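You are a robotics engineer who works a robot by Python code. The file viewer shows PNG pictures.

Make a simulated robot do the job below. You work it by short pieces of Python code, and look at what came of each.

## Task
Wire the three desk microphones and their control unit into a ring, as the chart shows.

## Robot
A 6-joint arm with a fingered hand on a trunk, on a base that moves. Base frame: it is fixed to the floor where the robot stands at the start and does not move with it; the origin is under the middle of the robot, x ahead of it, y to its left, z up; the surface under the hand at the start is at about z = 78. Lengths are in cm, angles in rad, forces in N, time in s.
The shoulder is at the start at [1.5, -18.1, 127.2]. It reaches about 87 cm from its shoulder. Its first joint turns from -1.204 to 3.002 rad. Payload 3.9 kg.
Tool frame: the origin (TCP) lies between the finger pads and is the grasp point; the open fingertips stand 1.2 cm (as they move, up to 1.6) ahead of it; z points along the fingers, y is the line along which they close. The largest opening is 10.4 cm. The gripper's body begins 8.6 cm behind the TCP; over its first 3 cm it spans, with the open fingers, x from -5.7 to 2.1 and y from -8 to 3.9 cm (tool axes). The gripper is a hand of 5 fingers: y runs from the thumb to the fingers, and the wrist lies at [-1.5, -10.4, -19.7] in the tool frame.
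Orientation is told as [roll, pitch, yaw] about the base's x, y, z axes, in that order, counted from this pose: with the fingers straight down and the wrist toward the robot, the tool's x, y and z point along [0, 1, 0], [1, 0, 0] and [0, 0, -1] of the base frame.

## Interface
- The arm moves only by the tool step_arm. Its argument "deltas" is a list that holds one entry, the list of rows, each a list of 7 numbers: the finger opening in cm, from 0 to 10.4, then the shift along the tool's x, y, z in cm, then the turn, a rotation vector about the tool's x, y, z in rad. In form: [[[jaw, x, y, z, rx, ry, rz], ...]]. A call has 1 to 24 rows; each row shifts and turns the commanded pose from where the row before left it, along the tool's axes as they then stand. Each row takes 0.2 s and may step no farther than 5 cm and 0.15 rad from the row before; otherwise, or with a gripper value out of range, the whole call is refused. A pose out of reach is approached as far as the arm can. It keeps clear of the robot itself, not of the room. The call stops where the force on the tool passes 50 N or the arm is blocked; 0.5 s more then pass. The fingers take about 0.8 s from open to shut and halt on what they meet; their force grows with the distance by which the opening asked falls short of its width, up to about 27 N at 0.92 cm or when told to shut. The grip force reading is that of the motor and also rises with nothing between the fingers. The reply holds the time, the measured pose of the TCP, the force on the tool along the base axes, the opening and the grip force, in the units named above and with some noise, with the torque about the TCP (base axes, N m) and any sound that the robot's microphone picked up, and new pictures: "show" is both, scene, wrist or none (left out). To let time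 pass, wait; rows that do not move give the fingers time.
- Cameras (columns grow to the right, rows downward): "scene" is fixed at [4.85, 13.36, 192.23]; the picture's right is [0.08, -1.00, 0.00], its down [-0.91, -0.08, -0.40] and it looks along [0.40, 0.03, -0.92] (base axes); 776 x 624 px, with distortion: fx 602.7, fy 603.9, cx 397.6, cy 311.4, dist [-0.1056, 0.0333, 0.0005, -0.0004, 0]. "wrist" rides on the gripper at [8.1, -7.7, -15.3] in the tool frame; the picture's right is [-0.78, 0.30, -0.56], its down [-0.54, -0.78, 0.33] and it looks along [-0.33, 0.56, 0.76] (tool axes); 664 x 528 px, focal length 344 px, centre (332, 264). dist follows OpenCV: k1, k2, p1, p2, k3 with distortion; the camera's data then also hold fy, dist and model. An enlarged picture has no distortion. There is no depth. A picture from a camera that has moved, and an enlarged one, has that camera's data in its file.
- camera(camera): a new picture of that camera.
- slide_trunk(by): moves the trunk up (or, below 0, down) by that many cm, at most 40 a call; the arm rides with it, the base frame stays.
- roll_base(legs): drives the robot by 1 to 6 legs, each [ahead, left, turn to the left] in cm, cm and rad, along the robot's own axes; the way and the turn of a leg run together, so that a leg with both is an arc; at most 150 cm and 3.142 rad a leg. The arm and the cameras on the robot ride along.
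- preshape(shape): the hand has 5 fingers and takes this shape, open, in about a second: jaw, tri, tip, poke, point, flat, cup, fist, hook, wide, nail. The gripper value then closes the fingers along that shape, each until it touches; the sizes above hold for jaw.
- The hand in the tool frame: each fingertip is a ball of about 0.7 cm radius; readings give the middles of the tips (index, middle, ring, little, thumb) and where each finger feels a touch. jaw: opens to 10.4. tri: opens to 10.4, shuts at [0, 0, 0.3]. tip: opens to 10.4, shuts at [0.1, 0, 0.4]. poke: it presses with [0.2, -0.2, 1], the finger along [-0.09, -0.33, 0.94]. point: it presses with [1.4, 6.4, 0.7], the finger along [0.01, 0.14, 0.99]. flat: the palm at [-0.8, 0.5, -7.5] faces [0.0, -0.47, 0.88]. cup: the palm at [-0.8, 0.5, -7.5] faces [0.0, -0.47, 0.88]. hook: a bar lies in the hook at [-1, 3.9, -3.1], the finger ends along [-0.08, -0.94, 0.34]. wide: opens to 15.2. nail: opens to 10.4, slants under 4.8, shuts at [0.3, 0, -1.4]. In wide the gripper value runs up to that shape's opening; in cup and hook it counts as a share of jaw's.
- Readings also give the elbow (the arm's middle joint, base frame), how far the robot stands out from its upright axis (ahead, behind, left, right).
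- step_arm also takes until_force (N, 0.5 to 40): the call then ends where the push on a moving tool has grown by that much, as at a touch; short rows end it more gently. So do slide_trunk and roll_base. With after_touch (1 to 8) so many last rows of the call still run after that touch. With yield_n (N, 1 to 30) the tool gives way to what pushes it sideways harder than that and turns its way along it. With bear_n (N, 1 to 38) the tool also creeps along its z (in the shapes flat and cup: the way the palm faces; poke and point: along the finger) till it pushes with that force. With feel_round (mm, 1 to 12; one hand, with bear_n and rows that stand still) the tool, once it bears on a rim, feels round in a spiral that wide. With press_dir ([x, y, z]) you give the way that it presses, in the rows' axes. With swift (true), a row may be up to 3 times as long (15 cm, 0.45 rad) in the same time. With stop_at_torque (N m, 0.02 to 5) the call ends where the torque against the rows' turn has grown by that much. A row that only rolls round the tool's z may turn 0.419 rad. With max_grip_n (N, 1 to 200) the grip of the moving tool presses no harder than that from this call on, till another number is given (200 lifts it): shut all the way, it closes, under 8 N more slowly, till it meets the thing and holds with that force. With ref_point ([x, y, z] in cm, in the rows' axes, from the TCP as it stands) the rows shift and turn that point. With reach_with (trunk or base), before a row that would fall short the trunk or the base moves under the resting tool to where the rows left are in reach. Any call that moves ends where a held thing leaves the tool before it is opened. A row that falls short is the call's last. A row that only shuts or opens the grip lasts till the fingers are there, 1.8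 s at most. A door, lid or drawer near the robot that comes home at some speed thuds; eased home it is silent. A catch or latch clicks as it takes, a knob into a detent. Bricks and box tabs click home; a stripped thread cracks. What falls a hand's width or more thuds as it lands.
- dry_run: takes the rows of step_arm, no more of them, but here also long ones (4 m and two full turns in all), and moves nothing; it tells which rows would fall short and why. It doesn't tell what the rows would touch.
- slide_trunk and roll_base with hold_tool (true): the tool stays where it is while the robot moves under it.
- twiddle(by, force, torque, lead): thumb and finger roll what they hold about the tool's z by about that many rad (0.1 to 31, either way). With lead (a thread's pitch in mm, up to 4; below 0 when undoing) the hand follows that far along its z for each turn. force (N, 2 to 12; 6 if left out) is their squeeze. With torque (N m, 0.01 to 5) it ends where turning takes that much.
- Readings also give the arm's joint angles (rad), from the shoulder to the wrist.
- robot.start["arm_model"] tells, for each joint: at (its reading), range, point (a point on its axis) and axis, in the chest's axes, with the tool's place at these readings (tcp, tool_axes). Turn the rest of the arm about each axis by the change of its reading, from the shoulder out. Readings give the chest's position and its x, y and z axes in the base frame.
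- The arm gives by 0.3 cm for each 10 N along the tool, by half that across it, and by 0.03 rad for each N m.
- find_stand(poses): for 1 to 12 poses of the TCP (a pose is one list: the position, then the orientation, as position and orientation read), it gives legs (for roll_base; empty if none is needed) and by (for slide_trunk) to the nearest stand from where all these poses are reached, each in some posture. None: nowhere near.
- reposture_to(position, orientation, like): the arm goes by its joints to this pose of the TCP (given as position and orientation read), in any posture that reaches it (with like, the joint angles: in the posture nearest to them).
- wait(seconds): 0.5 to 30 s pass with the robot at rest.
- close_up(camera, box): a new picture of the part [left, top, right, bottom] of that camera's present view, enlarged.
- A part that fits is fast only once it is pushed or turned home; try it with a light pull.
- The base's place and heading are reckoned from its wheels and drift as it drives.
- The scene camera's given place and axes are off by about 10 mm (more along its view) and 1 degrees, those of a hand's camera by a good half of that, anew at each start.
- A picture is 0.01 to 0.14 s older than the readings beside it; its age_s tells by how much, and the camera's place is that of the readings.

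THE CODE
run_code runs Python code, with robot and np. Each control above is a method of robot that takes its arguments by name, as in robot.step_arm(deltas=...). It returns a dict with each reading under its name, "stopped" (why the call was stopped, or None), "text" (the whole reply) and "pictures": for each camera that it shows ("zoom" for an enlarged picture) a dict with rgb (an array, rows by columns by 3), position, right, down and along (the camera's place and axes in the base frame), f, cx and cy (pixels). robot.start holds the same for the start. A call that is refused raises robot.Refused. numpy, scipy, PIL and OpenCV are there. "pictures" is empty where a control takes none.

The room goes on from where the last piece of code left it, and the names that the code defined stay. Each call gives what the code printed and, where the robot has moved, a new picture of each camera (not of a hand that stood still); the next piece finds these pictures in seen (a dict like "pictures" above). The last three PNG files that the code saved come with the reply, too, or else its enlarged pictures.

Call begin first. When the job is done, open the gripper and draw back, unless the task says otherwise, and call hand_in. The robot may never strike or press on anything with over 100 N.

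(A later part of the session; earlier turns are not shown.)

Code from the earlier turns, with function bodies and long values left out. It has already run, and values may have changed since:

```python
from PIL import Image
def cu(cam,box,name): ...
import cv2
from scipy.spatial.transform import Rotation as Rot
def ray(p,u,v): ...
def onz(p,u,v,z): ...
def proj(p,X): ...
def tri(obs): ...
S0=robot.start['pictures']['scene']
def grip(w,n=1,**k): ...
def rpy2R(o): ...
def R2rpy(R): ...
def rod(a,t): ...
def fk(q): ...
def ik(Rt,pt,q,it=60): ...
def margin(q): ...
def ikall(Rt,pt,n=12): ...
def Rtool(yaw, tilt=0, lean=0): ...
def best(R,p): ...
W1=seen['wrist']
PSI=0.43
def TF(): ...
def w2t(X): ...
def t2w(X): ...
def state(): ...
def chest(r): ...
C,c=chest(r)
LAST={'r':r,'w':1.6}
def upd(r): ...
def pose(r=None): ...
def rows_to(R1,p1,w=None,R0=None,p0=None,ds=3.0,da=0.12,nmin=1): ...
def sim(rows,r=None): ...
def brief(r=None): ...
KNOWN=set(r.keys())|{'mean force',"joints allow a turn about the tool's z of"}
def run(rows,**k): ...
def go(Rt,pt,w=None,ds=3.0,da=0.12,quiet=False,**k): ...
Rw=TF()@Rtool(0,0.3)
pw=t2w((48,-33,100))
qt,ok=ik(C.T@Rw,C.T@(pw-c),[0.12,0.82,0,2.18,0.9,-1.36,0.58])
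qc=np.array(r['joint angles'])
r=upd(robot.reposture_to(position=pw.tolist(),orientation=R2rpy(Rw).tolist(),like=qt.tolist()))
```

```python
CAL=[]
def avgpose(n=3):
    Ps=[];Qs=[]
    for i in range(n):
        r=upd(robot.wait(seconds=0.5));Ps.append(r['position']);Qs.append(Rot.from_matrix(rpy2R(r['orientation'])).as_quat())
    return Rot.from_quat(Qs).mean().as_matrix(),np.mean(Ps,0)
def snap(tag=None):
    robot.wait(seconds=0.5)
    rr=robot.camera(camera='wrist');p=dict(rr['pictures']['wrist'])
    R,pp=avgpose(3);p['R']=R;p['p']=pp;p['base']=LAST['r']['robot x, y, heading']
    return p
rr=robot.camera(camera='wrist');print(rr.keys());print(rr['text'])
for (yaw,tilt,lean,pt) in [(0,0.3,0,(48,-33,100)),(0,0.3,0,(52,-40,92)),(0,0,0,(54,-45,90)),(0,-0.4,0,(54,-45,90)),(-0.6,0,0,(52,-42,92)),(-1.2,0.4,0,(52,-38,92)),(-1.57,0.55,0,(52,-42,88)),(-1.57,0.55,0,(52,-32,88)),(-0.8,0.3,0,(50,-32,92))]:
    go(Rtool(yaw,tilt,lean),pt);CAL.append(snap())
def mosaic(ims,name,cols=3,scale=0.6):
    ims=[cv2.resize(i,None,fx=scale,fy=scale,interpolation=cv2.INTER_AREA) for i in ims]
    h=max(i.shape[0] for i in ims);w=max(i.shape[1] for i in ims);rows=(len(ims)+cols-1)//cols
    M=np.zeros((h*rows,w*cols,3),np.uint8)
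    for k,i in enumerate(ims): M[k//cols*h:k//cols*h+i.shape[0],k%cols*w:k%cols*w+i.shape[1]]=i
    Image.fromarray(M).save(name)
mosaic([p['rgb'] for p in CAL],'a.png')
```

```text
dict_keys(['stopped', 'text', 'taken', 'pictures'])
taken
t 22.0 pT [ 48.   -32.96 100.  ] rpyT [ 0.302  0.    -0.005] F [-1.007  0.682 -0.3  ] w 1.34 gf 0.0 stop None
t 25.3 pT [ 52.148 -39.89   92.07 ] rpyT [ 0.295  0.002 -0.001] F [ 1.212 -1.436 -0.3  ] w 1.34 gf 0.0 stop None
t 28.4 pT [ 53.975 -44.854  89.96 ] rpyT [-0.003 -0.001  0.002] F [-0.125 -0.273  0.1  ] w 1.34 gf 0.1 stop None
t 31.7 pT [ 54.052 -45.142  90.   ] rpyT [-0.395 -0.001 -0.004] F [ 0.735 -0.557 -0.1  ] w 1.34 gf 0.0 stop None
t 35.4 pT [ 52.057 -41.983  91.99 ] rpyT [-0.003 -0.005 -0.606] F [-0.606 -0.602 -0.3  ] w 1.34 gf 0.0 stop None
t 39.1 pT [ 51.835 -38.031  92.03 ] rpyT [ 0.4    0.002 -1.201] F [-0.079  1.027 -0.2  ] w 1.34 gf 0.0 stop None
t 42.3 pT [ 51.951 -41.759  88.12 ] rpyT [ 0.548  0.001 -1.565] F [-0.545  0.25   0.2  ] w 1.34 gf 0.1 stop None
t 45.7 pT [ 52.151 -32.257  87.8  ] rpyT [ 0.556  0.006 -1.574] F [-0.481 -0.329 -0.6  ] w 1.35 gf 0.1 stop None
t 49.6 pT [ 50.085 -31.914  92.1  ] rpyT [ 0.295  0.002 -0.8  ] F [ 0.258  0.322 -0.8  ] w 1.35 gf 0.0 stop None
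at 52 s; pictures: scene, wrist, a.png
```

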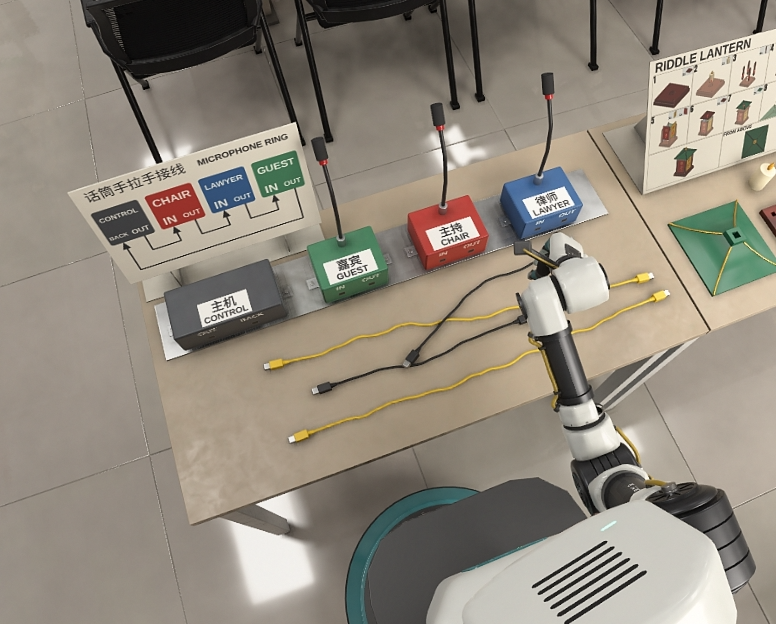

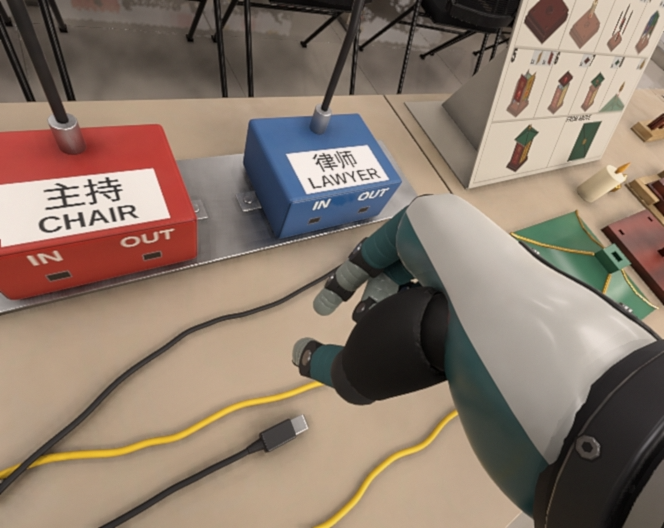

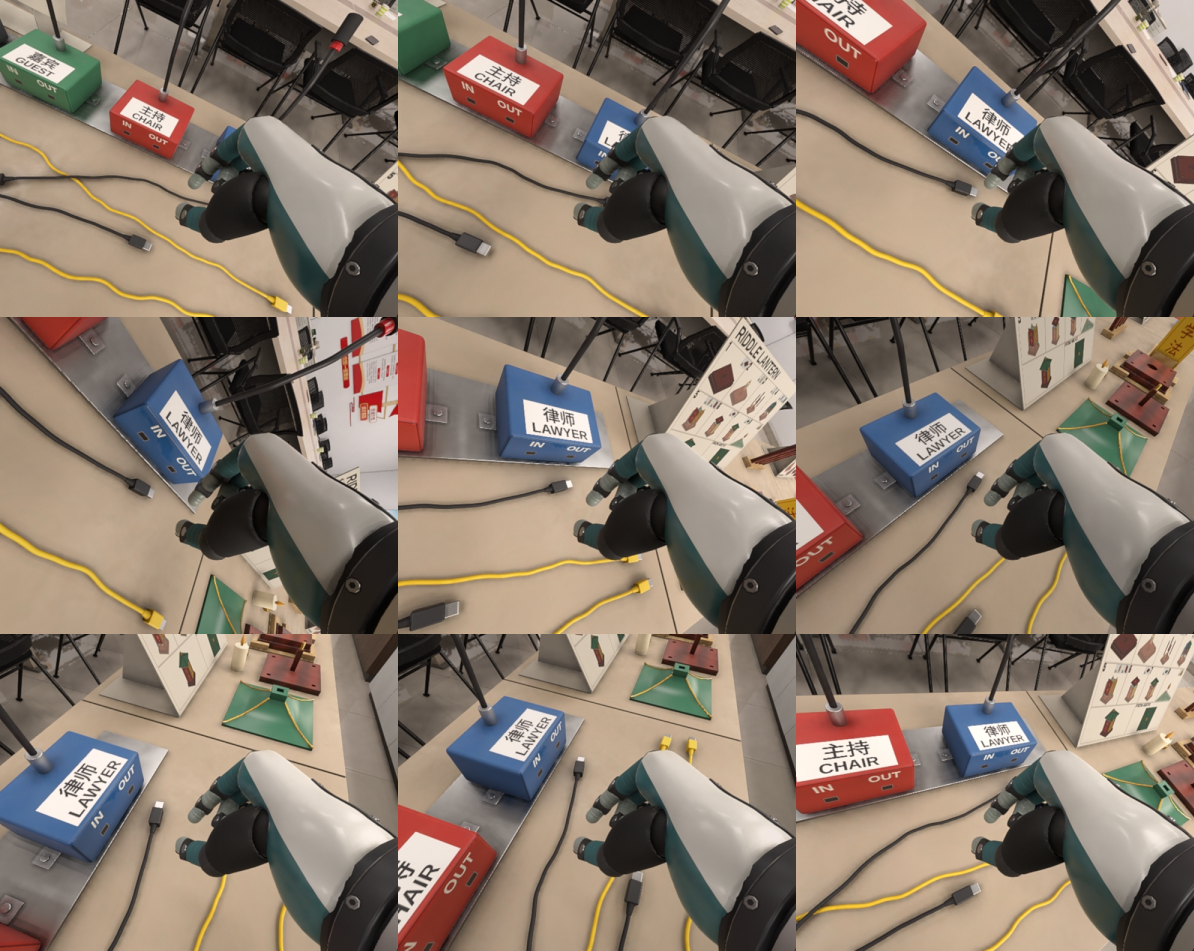

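```python
from scipy.optimize import least_squares
# nominal mount
Ms=[];cs=[]
for p in CAL:
    Rc=np.array([p['right'],p['down'],p['along']]).T
    Ms.append(Rot.from_matrix(p['R'].T@Rc).as_quat());cs.append(p['R'].T@(p['position']-p['p']))
M0=Rot.from_quat(Ms).mean().as_matrix();c0=np.mean(cs,0);print(M0.T,c0,np.std(cs,0))
mask=np.full((528,664),255,np.uint8)
cv2.fillPoly(mask,[np.array([(280,340),(305,290),(345,240),(400,190),(460,185),(664,335),(664,528),(490,528),(440,400),(350,415),(285,380)])],0)
sift=cv2.SIFT_create(contrastThreshold=0.02)
def feats(p):
    g=cv2.resize(cv2.cvtColor(p['rgb'],cv2.COLOR_RGB2GRAY),None,fx=2,fy=2,interpolation=cv2.INTER_CUBIC)
    k,d=sift.detectAndCompute(g,cv2.resize(mask,None,fx=2,fy=2,interpolation=cv2.INTER_NEAREST))
    d=np.sqrt(d/(d.sum(1,keepdims=True)+1e-9))
    return np.array([( (x.pt[0]-0.25+0.5)/2,(x.pt[1]-0.25+0.5)/2) for x in k]),d.astype(np.float32)
def matchall(CAL):
    F=[feats(p) for p in CAL];bf=cv2.BFMatcher();MM=[]
    for i in range(len(CAL)):
        for j in range(i+1,len(CAL)):
            ms=[m for m,n in bf.knnMatch(F[i][1],F[j][1],k=2) if m.distance<0.75*n.distance]
            for m in ms:
                a=F[i][0][m.queryIdx];b=F[j][0][m.trainIdx]
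                X,e=tri([(CAL[i],*a),(CAL[j],*b)])
                d=np.linalg.norm(X-CAL[i]['position'])
                if (X-CAL[i]['position'])@CAL[i]['along']>5 and e[0]<0.03*d: MM.append((i,j,*a,*b))
    return np.array(MM)
MM=matchall(CAL);print(len(MM))
import collections;print(collections.Counter((int(m[0]),int(m[1])) for m in MM))
FW=344.1
def cams(x,CAL):
    M=M0@Rot.from_rotvec(x[:3]).as_matrix();c_=c0+x[3:6];Rs=[];ps=[]
    for k,p in enumerate(CAL):
        d=x[9+6*k:15+6*k];R=Rot.from_rotvec(d[:3]).as_matrix()@p['R'];Rs.append(R@M);ps.append(p['p']+d[3:]+R@c_)
    return np.array(Rs),np.array(ps)
def res(x,CAL,MM):
    Rs,ps=cams(x,CAL);i=MM[:,0].astype(int);j=MM[:,1].astype(int);f=FW+x[6];cx=332+x[7];cy=264+x[8]
    a=np.c_[(MM[:,2]-cx)/f,(MM[:,3]-cy)/f,np.ones(len(MM))];b=np.c_[(MM[:,4]-cx)/f,(MM[:,5]-cy)/f,np.ones(len(MM))]
    A=np.einsum('nij,nj->ni',Rs[i],a);B=np.einsum('nij,nj->ni',Rs[j],b);t=ps[j]-ps[i]
    la=np.einsum('nji,nj->ni',Rs[i],np.cross(t,B));lb=np.einsum('nji,nj->ni',Rs[j],np.cross(A,t))
    e=(la*a).sum(1)/np.sqrt((la[:,:2]**2).sum(1)+(lb[:,:2]**2).sum(1))*f/0.4
    e=np.sign(e)*np.sqrt(4*np.log1p(e*e/4))
    d=x[9:].reshape(-1,6)/np.array([.0012]*3+[.05]*3)
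    return np.r_[e,d.ravel(),x[:3]/0.012,x[3:6]/0.6,x[6]/1.0,x[7:9]/0.3]
sol=least_squares(res,np.zeros(9+6*len(CAL)),args=(CAL,MM),x_scale='jac')
x=sol.x;cov=np.linalg.inv(sol.jac.T@sol.jac)
print(x[:9],np.sqrt(np.diag(cov))[:9]);print(x[9:].reshape(-1,6));print(np.percentile(np.abs(sol.fun[:len(MM)]),[50,80,95]))
```

```text
[[-0.776  0.296 -0.557]
 [-0.535 -0.777  0.332]
 [-0.335  0.556  0.761]] [  8.175  -7.68  -15.271] [0.093 0.07  0.06 ]
5104
Counter({(4, 8): 379, (5, 6): 345, (4, 5): 343, (5, 8): 321, (7, 8): 296, (6, 7): 286, (5, 7): 267, (4, 6): 255, (6, 8): 232, (0, 1): 202, (4, 7): 196, (2, 3): 164, (3, 6): 161, (1, 2): 159, (3, 4): 156, (3, 5): 143, (2, 5): 137, (2, 4): 121, (3, 8): 111, (0, 8): 109, (2, 6): 107, (2, 8): 93, (3, 7): 87, (1, 8): 78, (2, 7): 72, (0, 2): 59, (0, 7): 35, (1, 7): 31, (1, 4): 30, (1, 3): 23, (1, 5): 23, (0, 4): 21, (0, 5): 19, (0, 3): 18, (1, 6): 17, (0, 6): 8})
[ 0.003  0.011 -0.012 -0.322 -0.123 -0.368  0.349  0.019 -0.169] [0.001 0.001 0.002 0.038 0.044 0.082 0.306 0.177 0.147]
[[ 0.     0.002  0.     0.056 -0.006 -0.019]
 [-0.001 -0.001  0.003 -0.147  0.029  0.088]
 [-0.     0.     0.001  0.082 -0.025  0.047]
 [-0.001  0.    -0.    -0.014  0.081  0.018]
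 [-0.     0.001  0.001 -0.018 -0.022 -0.035]
 [-0.     0.001 -0.003 -0.029  0.022  0.009]
 [ 0.001  0.    -0.001  0.076 -0.069 -0.091]
 [-0.     0.    -0.001  0.015  0.088  0.027]
 [ 0.    -0.002 -0.    -0.021 -0.097 -0.044]]
[0.447 1.226 3.525]
at 52 s; pictures: none, as the robot has not moved
```

```python
MC=M0@Rot.from_rotvec(x[:3]).as_matrix();CC=c0+x[3:6];XS=x.copy()
def fixcam(p,R,pp):
    # corrected camera, given tool pose (world); returned in TABLE frame
    q=dict(p);Rc=TF().T@R@MC;q['right'],q['down'],q['along']=Rc.T;q['position']=w2t(pp+R@CC);q['R']=R;q['p']=pp;return q
def toolcam(p):
    q=dict(p);q['right'],q['down'],q['along']=MC.T;q['position']=CC;return q
def calT():
    out=[]
    for k,p in enumerate(CAL):
        d=XS[9+6*k:15+6*k];out.append(fixcam(p,Rot.from_rotvec(d[:3]).as_matrix()@p['R'],p['p']+d[3:]))
    return out
CT=calT()
def crop(p,u,v,h=40,s=5,pts=None):
    u=int(round(u));v=int(round(v))
    M=np.array([[s,0,-(u-h)*s+(s-1)/2],[0,s,-(v-h)*s+(s-1)/2]],float)
    im=cv2.warpAffine(p['rgb'],M,(2*h*s,2*h*s),flags=cv2.INTER_CUBIC)
    if pts is not None:
        for a in np.atleast_2d(pts): cv2.drawMarker(im,(int(round((a[0]-(u-h))*s)),int(round((a[1]-(v-h))*s))),(0,255,0),cv2.MARKER_CROSS,9,1)
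    return im
tp=proj(toolcam(CAL[-1]),LAST['r']['fingertips']);print(tp)
Image.fromarray(crop(CAL[-1],330,325,60,6,tp)).save('a.png')
def darkblob(p,u,v,h=9):
    g=p['rgb'].astype(float).max(2);u=int(round(u));v=int(round(v));w=g[v-h:v+h+1,u-h:u+h+1]
    if w.shape!=(2*h+1,2*h+1): return None
    th=(np.median(w)+np.percentile(w,3))/2;n,l,st,ce=cv2.connectedComponentsWithStats((w<th).astype(np.uint8))
    if n<2: return None
    k=1+np.argmin([np.hypot(*(ce[i]-h))+(20 if st[i,4]<5 else 0) for i in range(1,n)])
    return ce[k]+[u-h+0.5,v-h+0.5]
ob={'lawIN':[(2,(958-796)/.6,152/.6),(3,152/.6,(451-317)/.6),(4,(537-398)/.6,(451-317)/.6),(8,315,219)],
 'lawOUT':[(3,170/.6,(468-317)/.6),(4,(572-398)/.6,(454-317)/.6),(8,363,209)],
 'chIN':[(0,210,222),(1,(462-398)/.6,100/.6),(8,59,276)],'chOUT':[(0,259,244),(1,(507-398)/.6,119/.6),(2,(821-796)/.6,58/.6),(8,152,256)]}
ims=[]
for n,o in ob.items():
    X,e=tri([(CT[k],u,v) for k,u,v in o]);print(n,X,e)
    for k in [0,1,2,3,4,8]:
        a=proj(CT[k],X);ims.append(crop(CT[k],*a,20,5,a))
mosaic(ims,'b.png',6,1)
```

```text
[[325.423 303.051]
 [391.592 321.584]
 [431.002 343.979]
 [458.83  353.523]
 [310.638 353.107]]
lawIN [ 63.814 -43.256  78.95 ] [0.759, 1.136, 0.456, 0.687]
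lawOUT [ 63.64  -48.533  79.892] [0.32, 0.218, 0.175]
chIN [ 61.115 -19.783  83.865] [0.179, 0.375, 0.302]
chOUT [ 61.155 -25.599  83.491] [0.33, 0.462, 0.906, 0.397]
at 52 s; pictures: a.png, b.png
```

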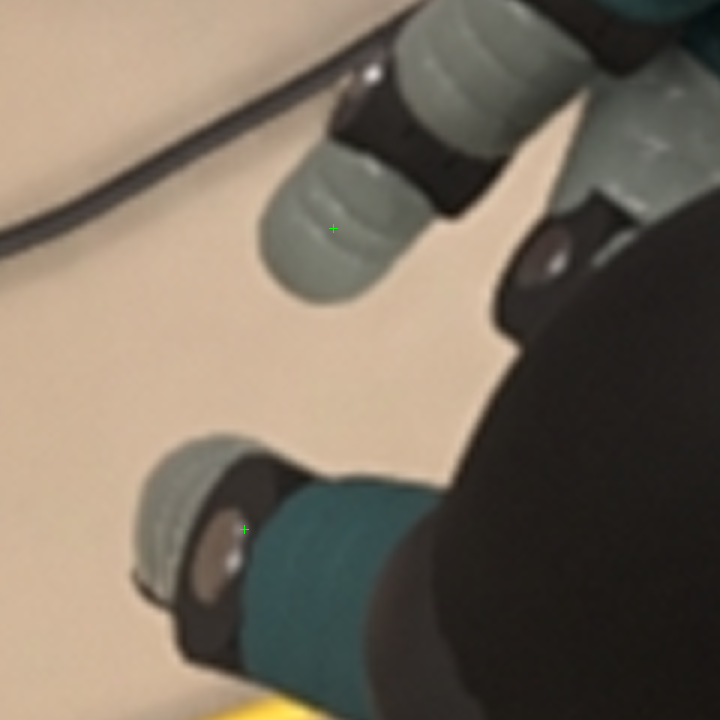

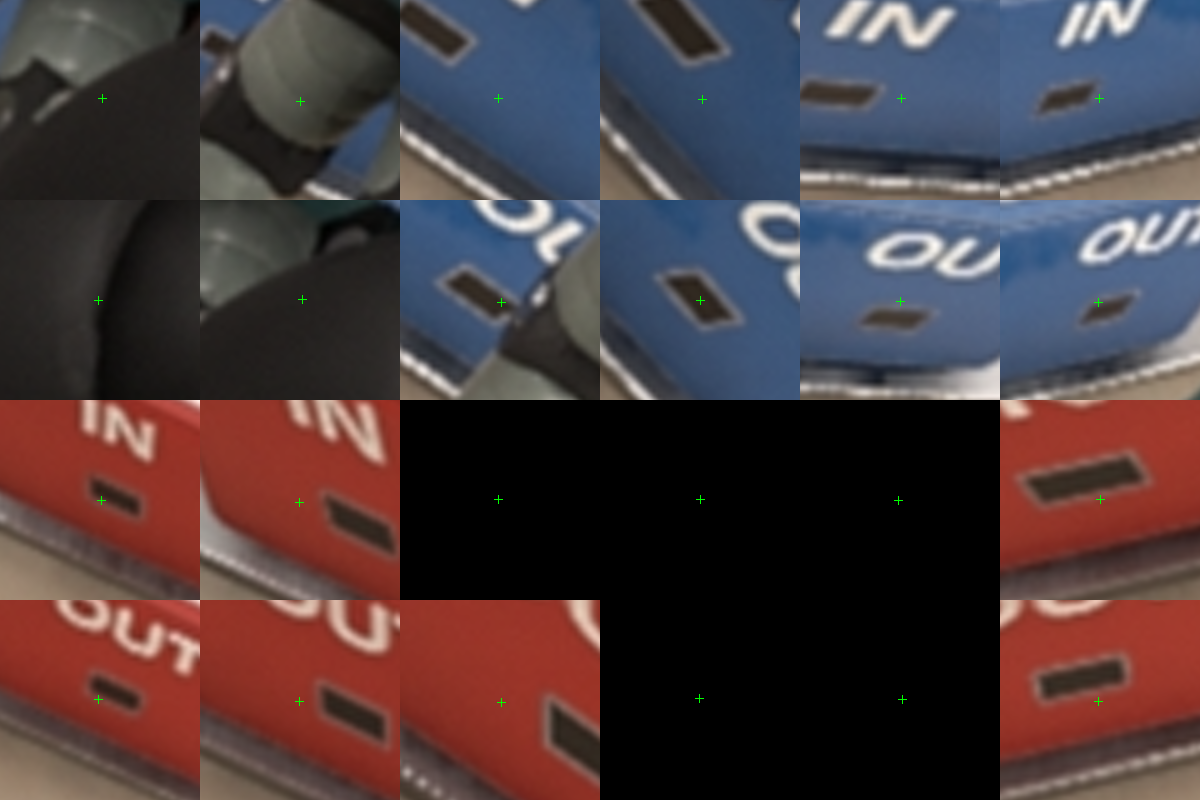

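```python
X0={n:tri([(CT[k],u,v) for k,u,v in o])[0] for n,o in ob.items()}
off={'lawIN':{2:(-13,-13),3:(-4,-14),4:(-13,-1),8:(-6,0)},'lawOUT':{3:(0,0),4:(-1,3.5),8:(2,1.5)},'chIN':{0:(3,-1),1:(12,4),8:(-3,-4)},'chOUT':{0:(3,-1),1:(10,2),8:(-3,-4)}}
for n in off:
    o=[]
    for k,d in off[n].items():
        a=proj(CT[k],X0[n])+d;b=darkblob(CT[k],*a,13);o.append((CT[k],*b))
    X,e=tri(o);print(n,X,e,[np.round(proj(p,X)-[u,v],1) for p,u,v in o]);X0[n]=X
ims=[]
for n,X in X0.items():
    for k in range(9):
        a=proj(CT[k],X);ims.append(crop(CT[k],*a,18,4,a))
mosaic(ims,'b.png',9,1)
```

```text
lawIN [ 62.687 -41.127  81.219] [0.002, 0.027, 0.001, 0.026] [array([0., 0.]), array([ 0.4, -0. ]), array([0., 0.]), array([-0.1,  0.2])]
lawOUT [ 62.634 -47.529  81.173] [0.021, 0.005, 0.027] [array([0.2, 0. ]), array([ 0.1, -0. ]), array([-0.2,  0.2])]
chIN [ 62.872 -19.232  81.398] [0.015, 0.008, 0.011] [array([-0.1, -0. ]), array([ 0.1, -0. ]), array([0.2, 0. ])]
chOUT [ 62.831 -25.585  81.335] [0.016, 0.009, 0.008] [array([-0.1,  0. ]), array([ 0.1, -0. ]), array([ 0.1, -0. ])]
at 52 s; pictures: b.png
```

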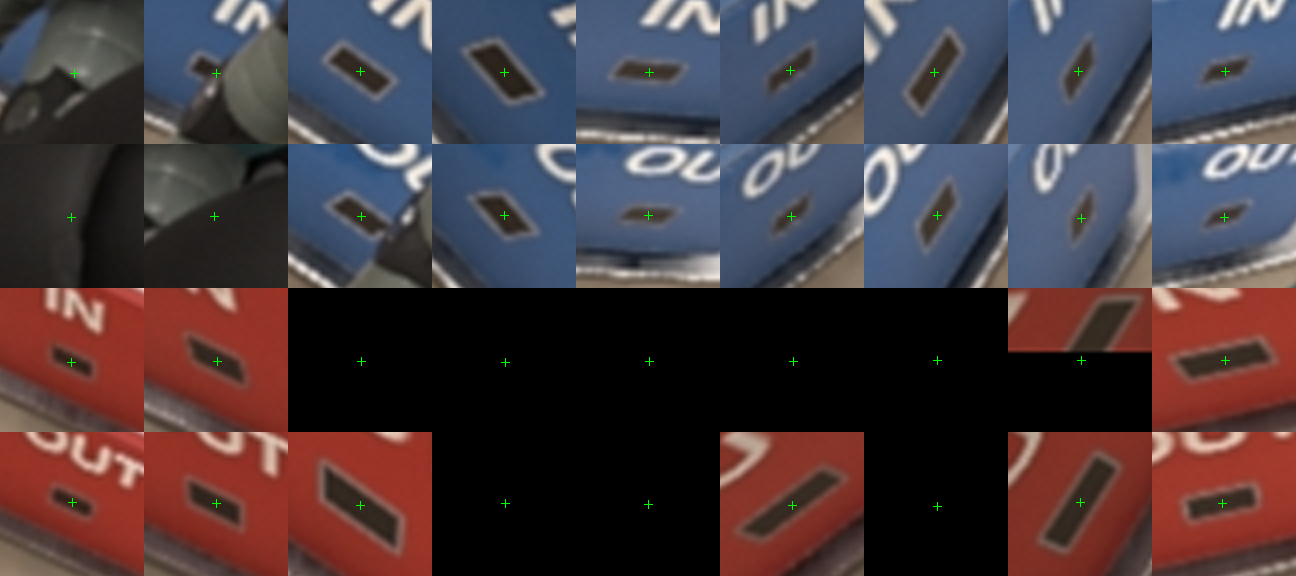

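```python
def here(n=4):
    R,pp=avgpose(n);return R,pp
def full(Rp=None):
    R,pp=Rp or here()
    return fixcam(robot.camera(camera='wrist')['pictures']['wrist'],R,pp)
def zoom(cam,X=None,h=55,uv=None):
    u,v=proj(cam,X) if uv is None else uv
    hw=h;hh=h*528/664
    u=np.clip(u,hw,664-hw);v=np.clip(v,hh,528-hh)
    z=robot.close_up(camera='wrist',box=[int(round(u-hw)),int(round(v-hh)),int(round(u+hw)),int(round(v+hh))])['pictures']['zoom']
    return fixcam(z,cam['R'],cam['p'])
def save(im,name): Image.fromarray(im if isinstance(im,np.ndarray) else im['rgb']).save(name)
Xp=tri([(CT[2],(964-796)/.6,188/.6),(CT[4],(561-398)/.6,(487-317)/.6),(CT[6],157/.6,(815-634)/.6)]);print(Xp);Xp=Xp[0]
Z=[]
for (yaw,tilt,lean,pt),nm in [((-1.3,0.4,0,(54,-50,86)),'a.png'),((0,0,0,(55,-50,86)),'b.png'),((0.4,-0.3,0,(53,-51,86)),'c.png')]:
    go(Rtool(yaw,tilt,lean),pt);cam=full();z=zoom(cam,Xp);Z.append(z);save(z,nm);print(z['f'],z['cx'],z['cy'],z['rgb'].shape)
```

```text
(array([ 58.072, -45.9  ,  79.687]), [0.031, 0.034, 0.037])
t 53.5 pT [ 54.061 -49.921  86.   ] rpyT [ 0.397  0.    -1.296] F [ 0.364 -0.167  1.1  ] w 1.35 gf 0.0 stop None
2077.4 1026.2 -366.8 (528, 664, 3)
t 58.4 pT [ 55.084 -50.137  86.02 ] rpyT [-0.003  0.002 -0.003] F [-0.163  0.845  0.1  ] w 1.35 gf 0.0 stop None
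2064.8 896.0 192.0 (528, 664, 3)
t 61.9 pT [ 52.961 -51.001  85.93 ] rpyT [-0.3   -0.01   0.399] F [1.061 0.394 0.2  ] w 1.35 gf 0.1 stop None
2077.4 742.5 466.2 (528, 664, 3)
at 64 s; pictures: scene, wrist, a.png, b.png, c.png
```

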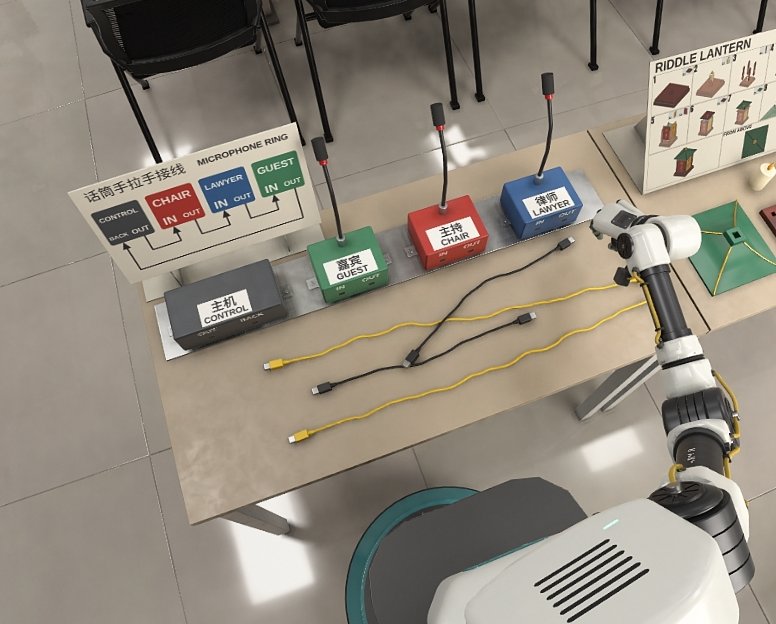

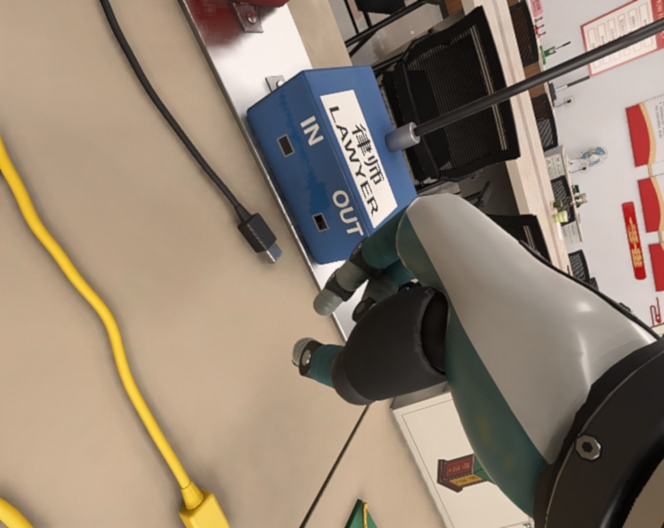

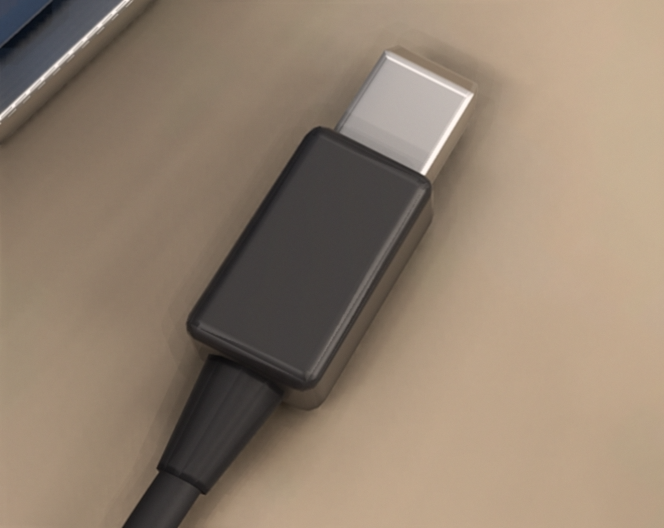

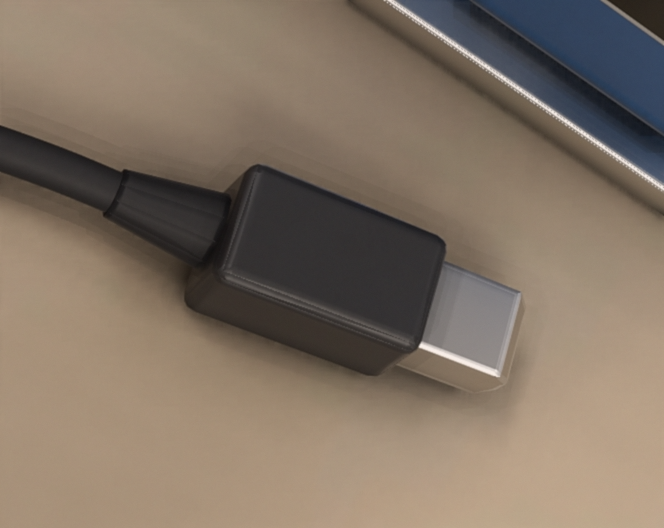

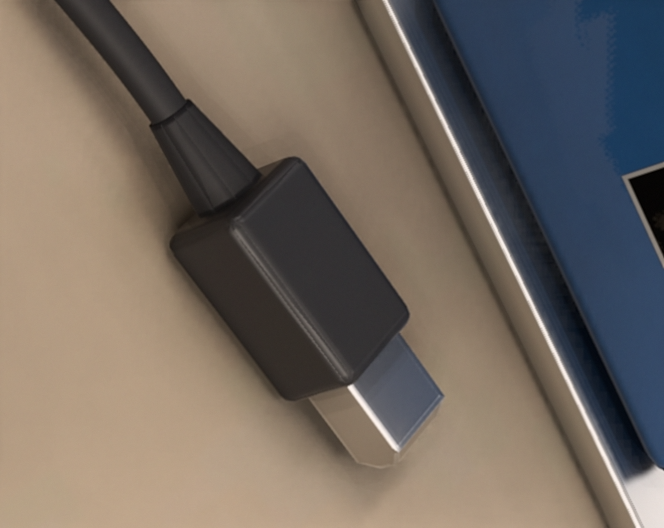

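```python
def kp(name,D):
    L,W,H,l,w,h=D
    # name: b/m (body/metal), t/u (top/under), f/k (front/back), l/r
    sz=1 if name[1]=='t' else -1; sy=1 if name[3]=='l' else -1
    if name[0]=='b': return np.array([L/2*(1 if name[2]=='f' else -1),sy*W/2,sz*H/2])
    return np.array([L/2+(l if name[2]=='f' else 0),sy*w/2,sz*h/2])
A=[dict(mtfl=(387,51),mtfr=(474,94),btfl=(319,126),btfr=(432,181),btkl=(186,327),btkr=(310,387),bukr=(315,409)),
 dict(mtfl=(521,293),mtfr=(500,377),mufr=(471,391),btkl=(256,165),btfl=(446,241),btfr=(417,351),btkr=(222,278),bukr=(185,304),bufr=(377,375)),
 dict(mtfl=(443,397),mtfr=(398,454),mufr=(358,463),btkl=(298,156),btfl=(410,318),btfr=(347,383),btkr=(233,228),bukr=(170,246),bufr=(288,401))]
def f(x):
    R=Rot.from_euler('xyz',x[3:6]).as_matrix();e=[]
    for k,(z,a) in enumerate(zip(Z,A)):
        for n,uv in a.items(): e+=list(proj(z,x[:3]+x[12+3*k:15+3*k]+R@kp(n,x[6:12]))-uv)
    return np.r_[np.array(e)/2,x[12:]/0.06]
s=least_squares(f,np.r_[Xp,0,0,-1.3,2.3,1.5,1.2,1,1,.7,np.zeros(9)]);print(s.x,np.abs(s.fun).max())
PL1=s.x[:6].copy()
cam=full();z=zoom(cam,X0['lawOUT'],40);save(z,'a.png');ZP=z
```

```text
[ 58.456 -46.015  78.5     0.01    0.016  -1.369   2.474   1.471   1.193   1.187   1.158   0.78   -0.014   0.041   0.011   0.013  -0.022   0.003   0.001
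  -0.019  -0.014] 1.6913996858201727
at 66 s; pictures: scene, wrist, a.png
```

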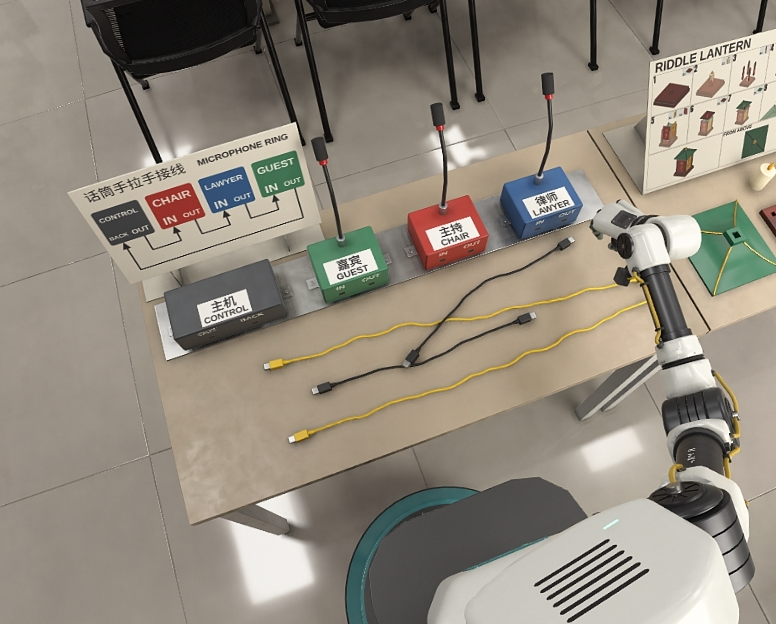

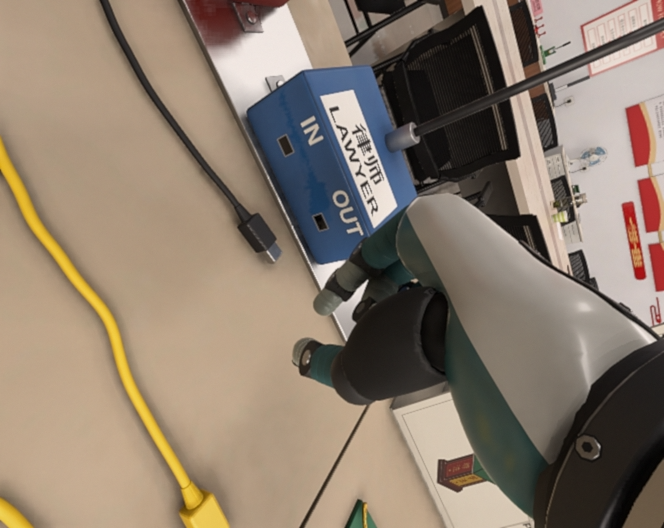

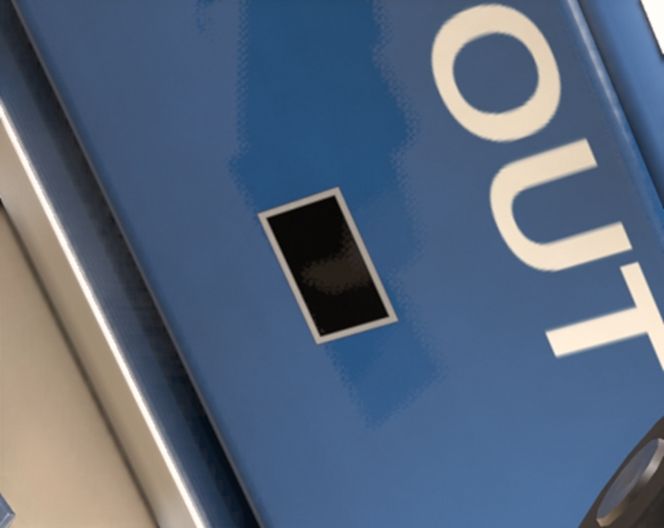

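```python
def onn(p,u,v,n):
    o,d=ray(p,u,v);return o+d*(n-o[0])/d[0]
for uv in [(265,217),(335,194),(390,317),(321,337),(258,213),(339,187),(398,321),(318,344)]: print(onn(ZP,*uv,62.634))
for uv in [(246,108),(303,70),(318,263)]: print('unit',onn(cam,*uv,62.634))
print(proj(ZP,X0['lawOUT']))
```

```text
[ 62.634 -46.888  80.669]
[ 62.634 -46.89   81.586]
[ 62.634 -48.212  81.572]
[ 62.634 -48.211  80.67 ]
[ 62.634 -46.828  80.609]
[ 62.634 -46.838  81.666]
[ 62.634 -48.273  81.642]
[ 62.634 -48.271  80.596]
unit [ 62.634 -37.397  79.197]
unit [ 62.634 -37.519  85.16 ]
unit [ 62.634 -50.946  78.954]
[330.375 263.636]
at 66 s; pictures: none, as the robot has not moved
```

```python
def sceneT(p,x=None):
    q=dict(p);Rc=TF().T@np.array([p['right'],p['down'],p['along']]).T;pos=w2t(p['position'])
    x=XSC if x is None else x
    Rc=Rc@Rot.from_rotvec(x[:3]).as_matrix();q['right'],q['down'],q['along']=Rc.T;q['position']=pos+x[3:6];return q
XSC=np.zeros(6)
# SIFT-free: ports in the start picture + triangulated features
obs=[]
for n,uv in [('lawIN',(539.5,228.5)),('lawOUT',(566,219)),('chIN',(442,262)),('chOUT',(469,254))]:
    b=darkblob(S0,*uv,5);print(n,b);obs.append((X0[n],b))
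obs.append((PL1[:3],np.array([565,243.5])))
X,e=tri([(CT[0],228,403),(CT[8],277,436),(CT[1],(474-398)/.6,245/.6)]);print(X,e);obs.append((X,np.array([523.5,319.5])))
X,e=tri([(CT[0],464,505),(CT[3],152/.6,(620-317)/.6),(CT[7],(665-398)/.6,(744-634)/.6)]);print(X,e);obs.append((X,np.array([643,278])))
def f(x): return np.r_[np.concatenate([proj(sceneT(S0,x),X)-uv for X,uv in obs])/0.7,x[:3]/0.015,x[3:]/1.0]
s=least_squares(f,np.zeros(6));XSC=s.x;print(s.x,s.fun)
def topmap(p,name='map.png',z=78.2,n=(26,76),l=(-68,48),s=10):
    N,L=np.meshgrid(np.arange(n[1],n[0],-1/s),np.arange(l[1],l[0],-1/s),indexing='ij')
    uv=proj(p,np.c_[N.ravel(),L.ravel(),np.full(N.size,z)]).astype(np.float32).reshape(*N.shape,2)-0.5
    im=cv2.remap(p['rgb'],uv[...,0].copy(),uv[...,1].copy(),cv2.INTER_CUBIC)
    for a in range(int(np.ceil(n[0]/10))*10,int(n[1]),10):
        y=int((n[1]-a)*s);im[y,::4]=(0,120,255);cv2.putText(im,str(a),(2,y-2),0,0.45,(0,0,255),1)
    for a in range(int(np.ceil(l[0]/10))*10,int(l[1]),10):
        xx=int((l[1]-a)*s);im[::4,xx]=(0,120,255);cv2.putText(im,str(a),(xx+2,im.shape[0]-4),0,0.45,(0,0,255),1)
    save(im,name)
topmap(sceneT(S0))
```

```text
lawIN [537.5 229. ]
lawOUT [564.611 220.056]
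chIN [442.357 260.357]
chOUT [469.833 257.167]
[ 45.738 -30.337  77.606] [0.257, 0.094, 0.172]
[ 45.019 -57.685  78.867] [0.085, 0.153, 0.07]
[-0.001 -0.011  0.033 -0.032 -1.547 -0.621] [-0.068  0.552 -0.908  0.346  0.499  2.229  1.358 -7.07  -1.321  1.432  1.209  2.996 -0.7   -0.519 -0.072 -0.751  2.183 -0.032 -1.547 -0.621]
at 66 s; pictures: map.png
```

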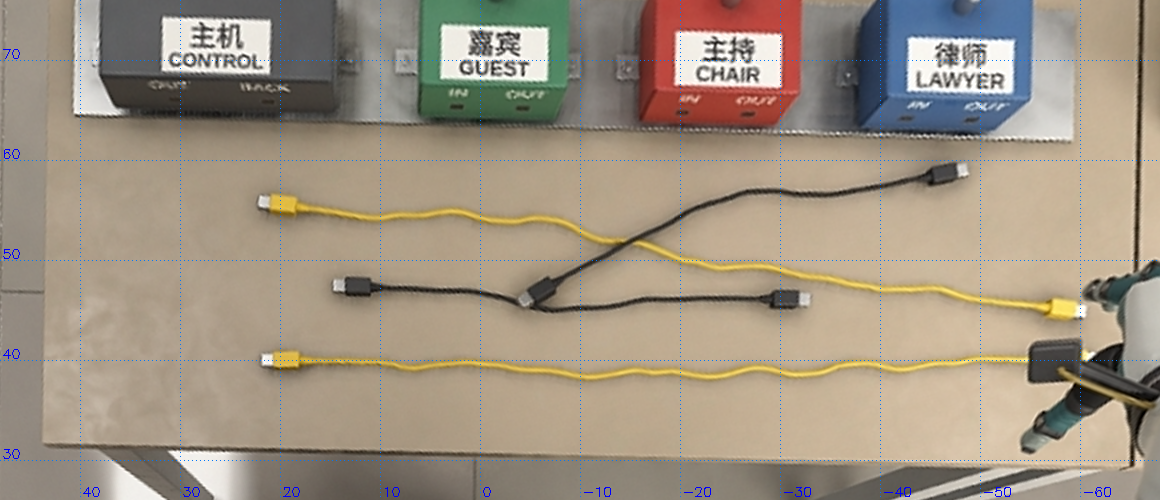

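```python
obs.pop(3)
s=least_squares(f,np.zeros(6));XSC=s.x;print(s.x,s.fun)
go(Rtool(0,0.5),(52,-42,84),w=2.8)
go(Rtool(0,0.5),(52,-42,80))
r=go(Rtool(0,0.5),(52,-42,78.2),ds=0.15,until_force=3)
print(r['text'])
R,p=here();print(w2t(p),[w2t(p+R@np.array(t)) for t in (r['fingertips'][0],r['fingertips'][4])],LAST['r']['mean force'])
```

```text
[-0.002 -0.006  0.021 -0.153 -0.922 -0.934] [ 0.686 -0.745 -0.07  -0.434  0.816 -0.855 -0.92   0.658  0.53   1.36  -0.981  0.023 -0.133 -0.419  1.377 -0.153 -0.922 -0.934]
t 68.0 pT [ 51.965 -42.018  83.94 ] rpyT [0.501 0.005 0.001] F [-0.174 -0.14   0.   ] w 2.41 gf 0.0 stop None
t 68.9 pT [ 52.088 -42.107  79.94 ] rpyT [ 0.5   -0.004  0.003] F [-0.712 -0.113 -0.4  ] w 2.41 gf 0.1 stop None
t 70.8 pT [ 52.004 -42.003  79.2  ] rpyT [ 0.499 -0.001  0.002] F [0.754 0.204 1.1  ] w 2.81 gf 0.0 stop stopped in row 7: the force on the tool changed by as much as was asked; the commanded pose now lies on the row's line, as far along as the tool got
    touch : [None, None, None, None, [-0.62, -2.28, 1.12]]
    stopped in row 7 : the force on the tool changed by as much as was asked; the commanded pose now lies on the row's line, as far along as the tool got
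clock: 70.8
position: [64.78, -16.5, 79.2]
orientation: [0.499, -0.001, 0.432]
contact_force: [0.6, 0.5, 1.1]
wrist_torque: [-0.01, 0.02, 0.0]
gripper_width: 2.81
gripper_force: 0.0
shape: tip
fingertips: [[0.03, 2.07, 0.44], [-0.87, -0.34, -4.68], [-2.53, -0.75, -5.59], [-3.64, -0.74, -6.19], [0.02, -2.17, 0.22]]
touch: [-, -, -, -, [-0.62, -2.28, 1.12]]
joint angles: [0.429, 0.616, 0.0, 1.042, 1.229, -1.063, -0.328]
elbow: [28.78, -27.67, 103.73]
joints allow a turn about the tool's z of: [1.92, -0.349]
trunk travel left (down, up): [-37.5, 8.2]
robot x, y, heading: [0.22, 0.06, 0.426]
stands out: [56.9, 30.9, 28.4, 58.2]
chest position: [-2.06, -1.46, 127.22]
chest axes: [[0.9119, 0.41, -0.0201], [-0.41, 0.9121, 0.0036], [0.0198, 0.005, 0.9998]]
stopped in row 7: the force on the tool changed by as much as was asked; the commanded pose now lies on the row's line, as far along as the tool got
[ 52.038 -42.013  79.237] [array([ 54.108, -41.773,  78.867]), array([ 49.868, -41.894,  79.051])] [0.49, -0.42, 1.91]
at 73 s; pictures: scene, wrist
```

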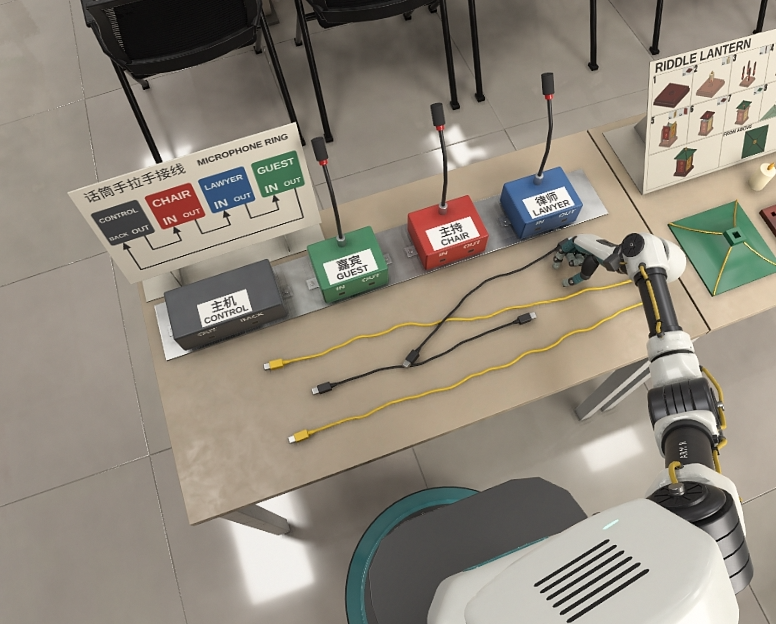

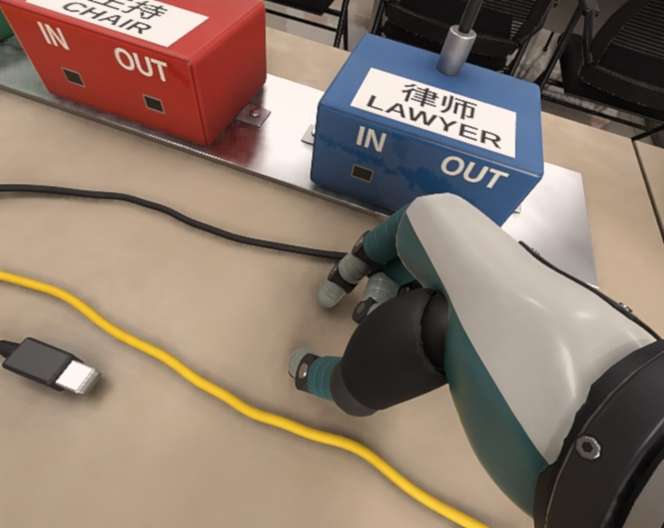

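```python
go(Rtool(0,0.5),(50,-38,90))
r=upd(robot.roll_base(legs=[[0,22,0]]));brief();print(r['robot x, y, heading'],w2t(r['robot x, y, heading'][:2]+[0]))
go(Rtool(0.4,0.4),(45,-11,88))
cam=full();z1=zoom(cam,(47,-6,78.6),70);save(z1,'a.png')
```

```text
t 74.4 pT [ 50.078 -38.072  90.   ] rpyT [ 0.498 -0.006  0.002] F [ 0.996  0.973 -0.8  ] w 2.65 gf 0.2 stop None
t 76.8 pT [ 50.212 -16.262  89.99 ] rpyT [ 0.498 -0.004  0.002] F [-0.439 -0.239  0.2  ] w 2.65 gf 0.1 stop None
[-8.7, 19.99, 0.423] [ 0.425 21.797  0.   ]
t 78.1 pT [ 44.949 -10.922  88.1  ] rpyT [ 0.4   -0.001  0.399] F [-0.322  0.258  0.3  ] w 2.65 gf 0.0 stop None
at 80 s; pictures: scene, wrist, a.png
```

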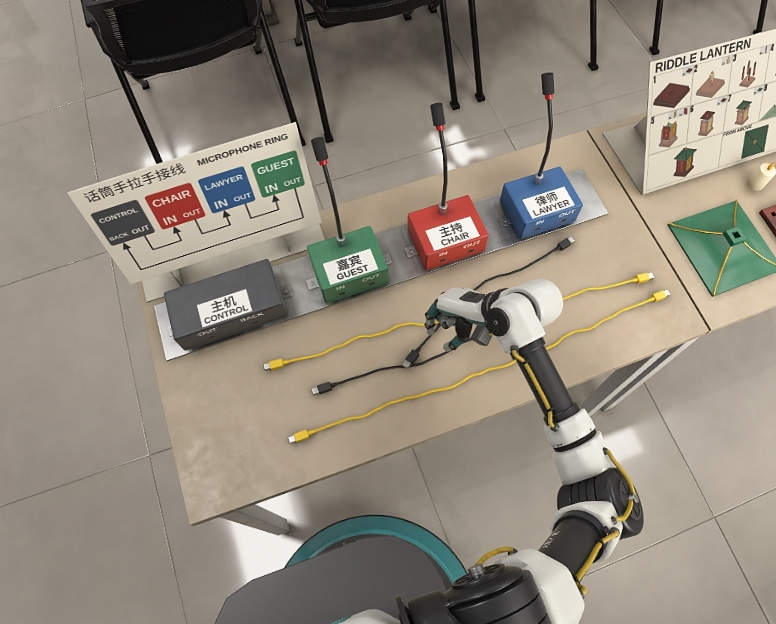

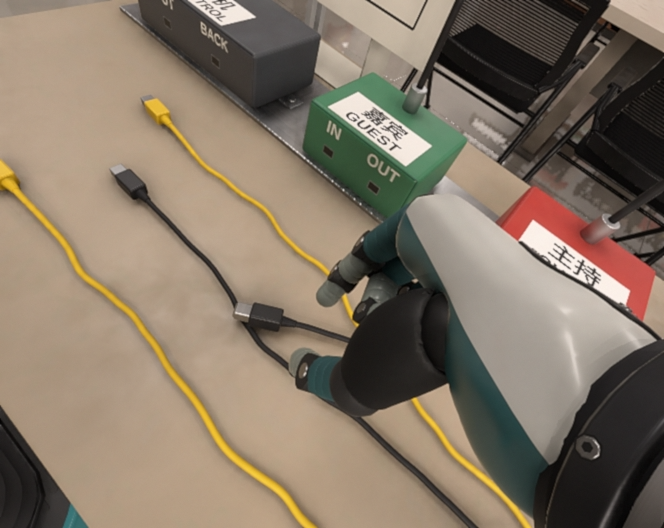

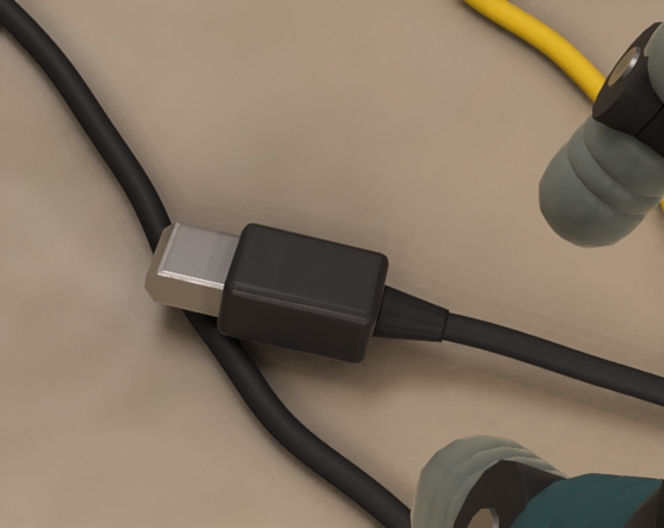

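```python
DIM=np.array([2.474,1.471,1.193,1.187,1.158,0.78])
def plugR(x): return Rot.from_euler('xyz',x[3:6]).as_matrix()
def fitplug(views,x0,prior=None):
    def f(x):
        R=plugR(x);e=[]
        for z,a in views:
            for n,uv in a.items(): e+=list(proj(z,x[:3]+R@kp(n,DIM))-uv)
        e=np.array(e)/2
        if prior is not None: e=np.r_[e,(x-np.array(prior[0]))/np.array(prior[1])]
        return e
    s=least_squares(f,np.array(x0,float),loss='soft_l1');sd=np.sqrt(np.diag(np.linalg.inv(s.jac.T@s.jac)))
    print('plug',s.x,'sd',sd,'maxres',round(2*np.abs(s.fun).max(),1));return s.x
def boxedges(x0,x1,w,h):
    P=[np.array([a,b*w/2,c*h/2]) for a in (x0,x1) for b in (-1,1) for c in (-1,1)]
    return [(P[i],P[j]) for i in range(8) for j in range(i+1,8) if np.sum(P[i]!=P[j])==1]
EDG=boxedges(-DIM[0]/2,DIM[0]/2,DIM[1],DIM[2])+boxedges(DIM[0]/2,DIM[0]/2+DIM[3],DIM[4],DIM[5])
def line(im,z,A,B,col):
    a=proj(z,A);b=proj(z,B);cv2.line(im,tuple(np.round((a-0.5)*16).astype(int).tolist()),tuple(np.round((b-0.5)*16).astype(int).tolist()),col,1,cv2.LINE_AA,4)
def overlay(z,x=None,port=None,im=None):
    im=z['rgb'].copy() if im is None else im
    if x is not None:
        R=plugR(x)
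        for a,b in EDG: line(im,z,x[:3]+R@a,x[:3]+R@b,(0,255,0))
    if port is not None:
        c=[np.array(port)+[0,a*.66,b*.455] for a,b in [(1,1),(1,-1),(-1,-1),(-1,1)]]
        for i in range(4): line(im,z,c[i],c[(i+1)%4],(255,0,255))
    return im
xp=fitplug([(z1,dict(mtfr=(177,224),mtfl=(158,272),mufl=(155,303),btfr=(247,225),btfl=(231,289),bufl=(219,331),btkr=(388,256),btkl=(376,316),bukl=(362,361)))],[47,-6,78.6,0,0,2.1],([47,-6,78.7,0,0,2.1],[9,9,.2,1,1,9]))
for uv in [(100,120),(160,230),(230,360),(280,425),(350,478),(400,520)]: print(onz(z1,*uv,78.15))
save(overlay(z1,xp),'a.png')
```

```text
plug [46.235 -6.097 78.707  0.333 -0.038  2.164] sd [0.049 0.044 0.144 0.035 0.028 0.013] maxres 2.7
[46.096 -0.949 78.15 ]
[45.418 -3.332 78.15 ]
[44.654 -5.971 78.15 ]
[44.467 -7.404 78.15 ]
[44.659 -8.89  78.15 ]
[44.746 -9.987 78.15 ]
at 80 s; pictures: a.png
```

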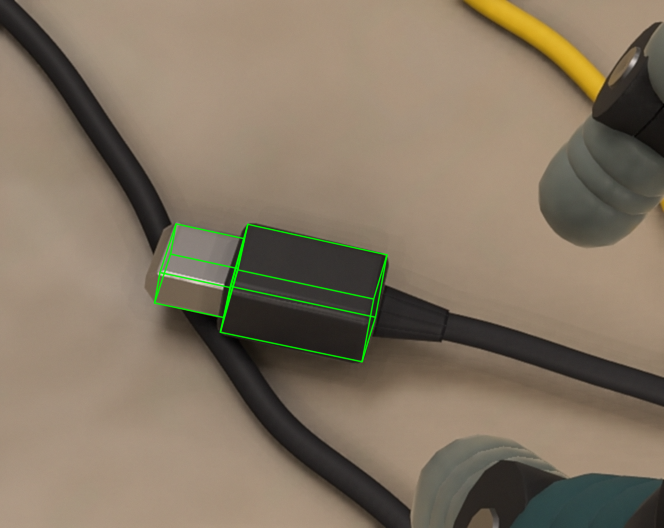

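```python
GC=np.array([0.03,0,0.33])
def graspR(xp,mode,tilt,roll=0.0):
    Rp=Rot.from_euler('xyz',[roll,0,xp[5]]).as_matrix()
    return Rp@(np.diag([1,-1,-1.])@rod([0,1,0],tilt) if mode=='A' else np.diag([-1,1,-1.])@rod([0,1,0],-tilt))
def graspP(xp,Rg,ztcp,gx=-0.1):
    Rp=plugR(xp);g=xp[:3]+Rp@np.array([gx,0,0.3]);p=g-Rg@GC;p[2]=ztcp;return p
Rg=graspR(xp,'A',0.45,0.17);pg=graspP(xp,Rg,79.35);print(pg)
go(Rg,pg+[0,0,4],w=2.7)
go(Rg,pg+[0,0,1.5],w=2.7)
r=go(Rg,pg,ds=0.2,until_force=3)
cam=full();z1=zoom(cam,xp[:3],60);save(overlay(z1,xp),'a.png')
```

```text
[46.514 -6.249 79.35 ]
t 81.4 pT [46.509 -6.346 83.37 ] rpyT [0.453 0.167 0.594] F [-0.454  0.208 -0.1  ] w 2.65 gf 0.0 stop None
t 82.1 pT [46.481 -6.311 80.85 ] rpyT [0.451 0.176 0.594] F [ 0.163 -0.845  0.2  ] w 2.65 gf 0.0 stop None
t 84.5 pT [46.563 -6.228 79.67 ] rpyT [0.441 0.171 0.592] F [0.243 0.769 1.6  ] w 2.68 gf 0.1 stop stopped in row 8: the force on the tool changed by as much as was asked; the commanded pose now lies on the row's line, as far along as the tool got
    touch : [[-0.5, 2.24, 1.12], None, None, None, None]
    stopped in row 8 : the force on the tool changed by as much as was asked; the commanded pose now lies on the row's line, as far along as the tool got
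at 86 s; pictures: scene, wrist, a.png
```

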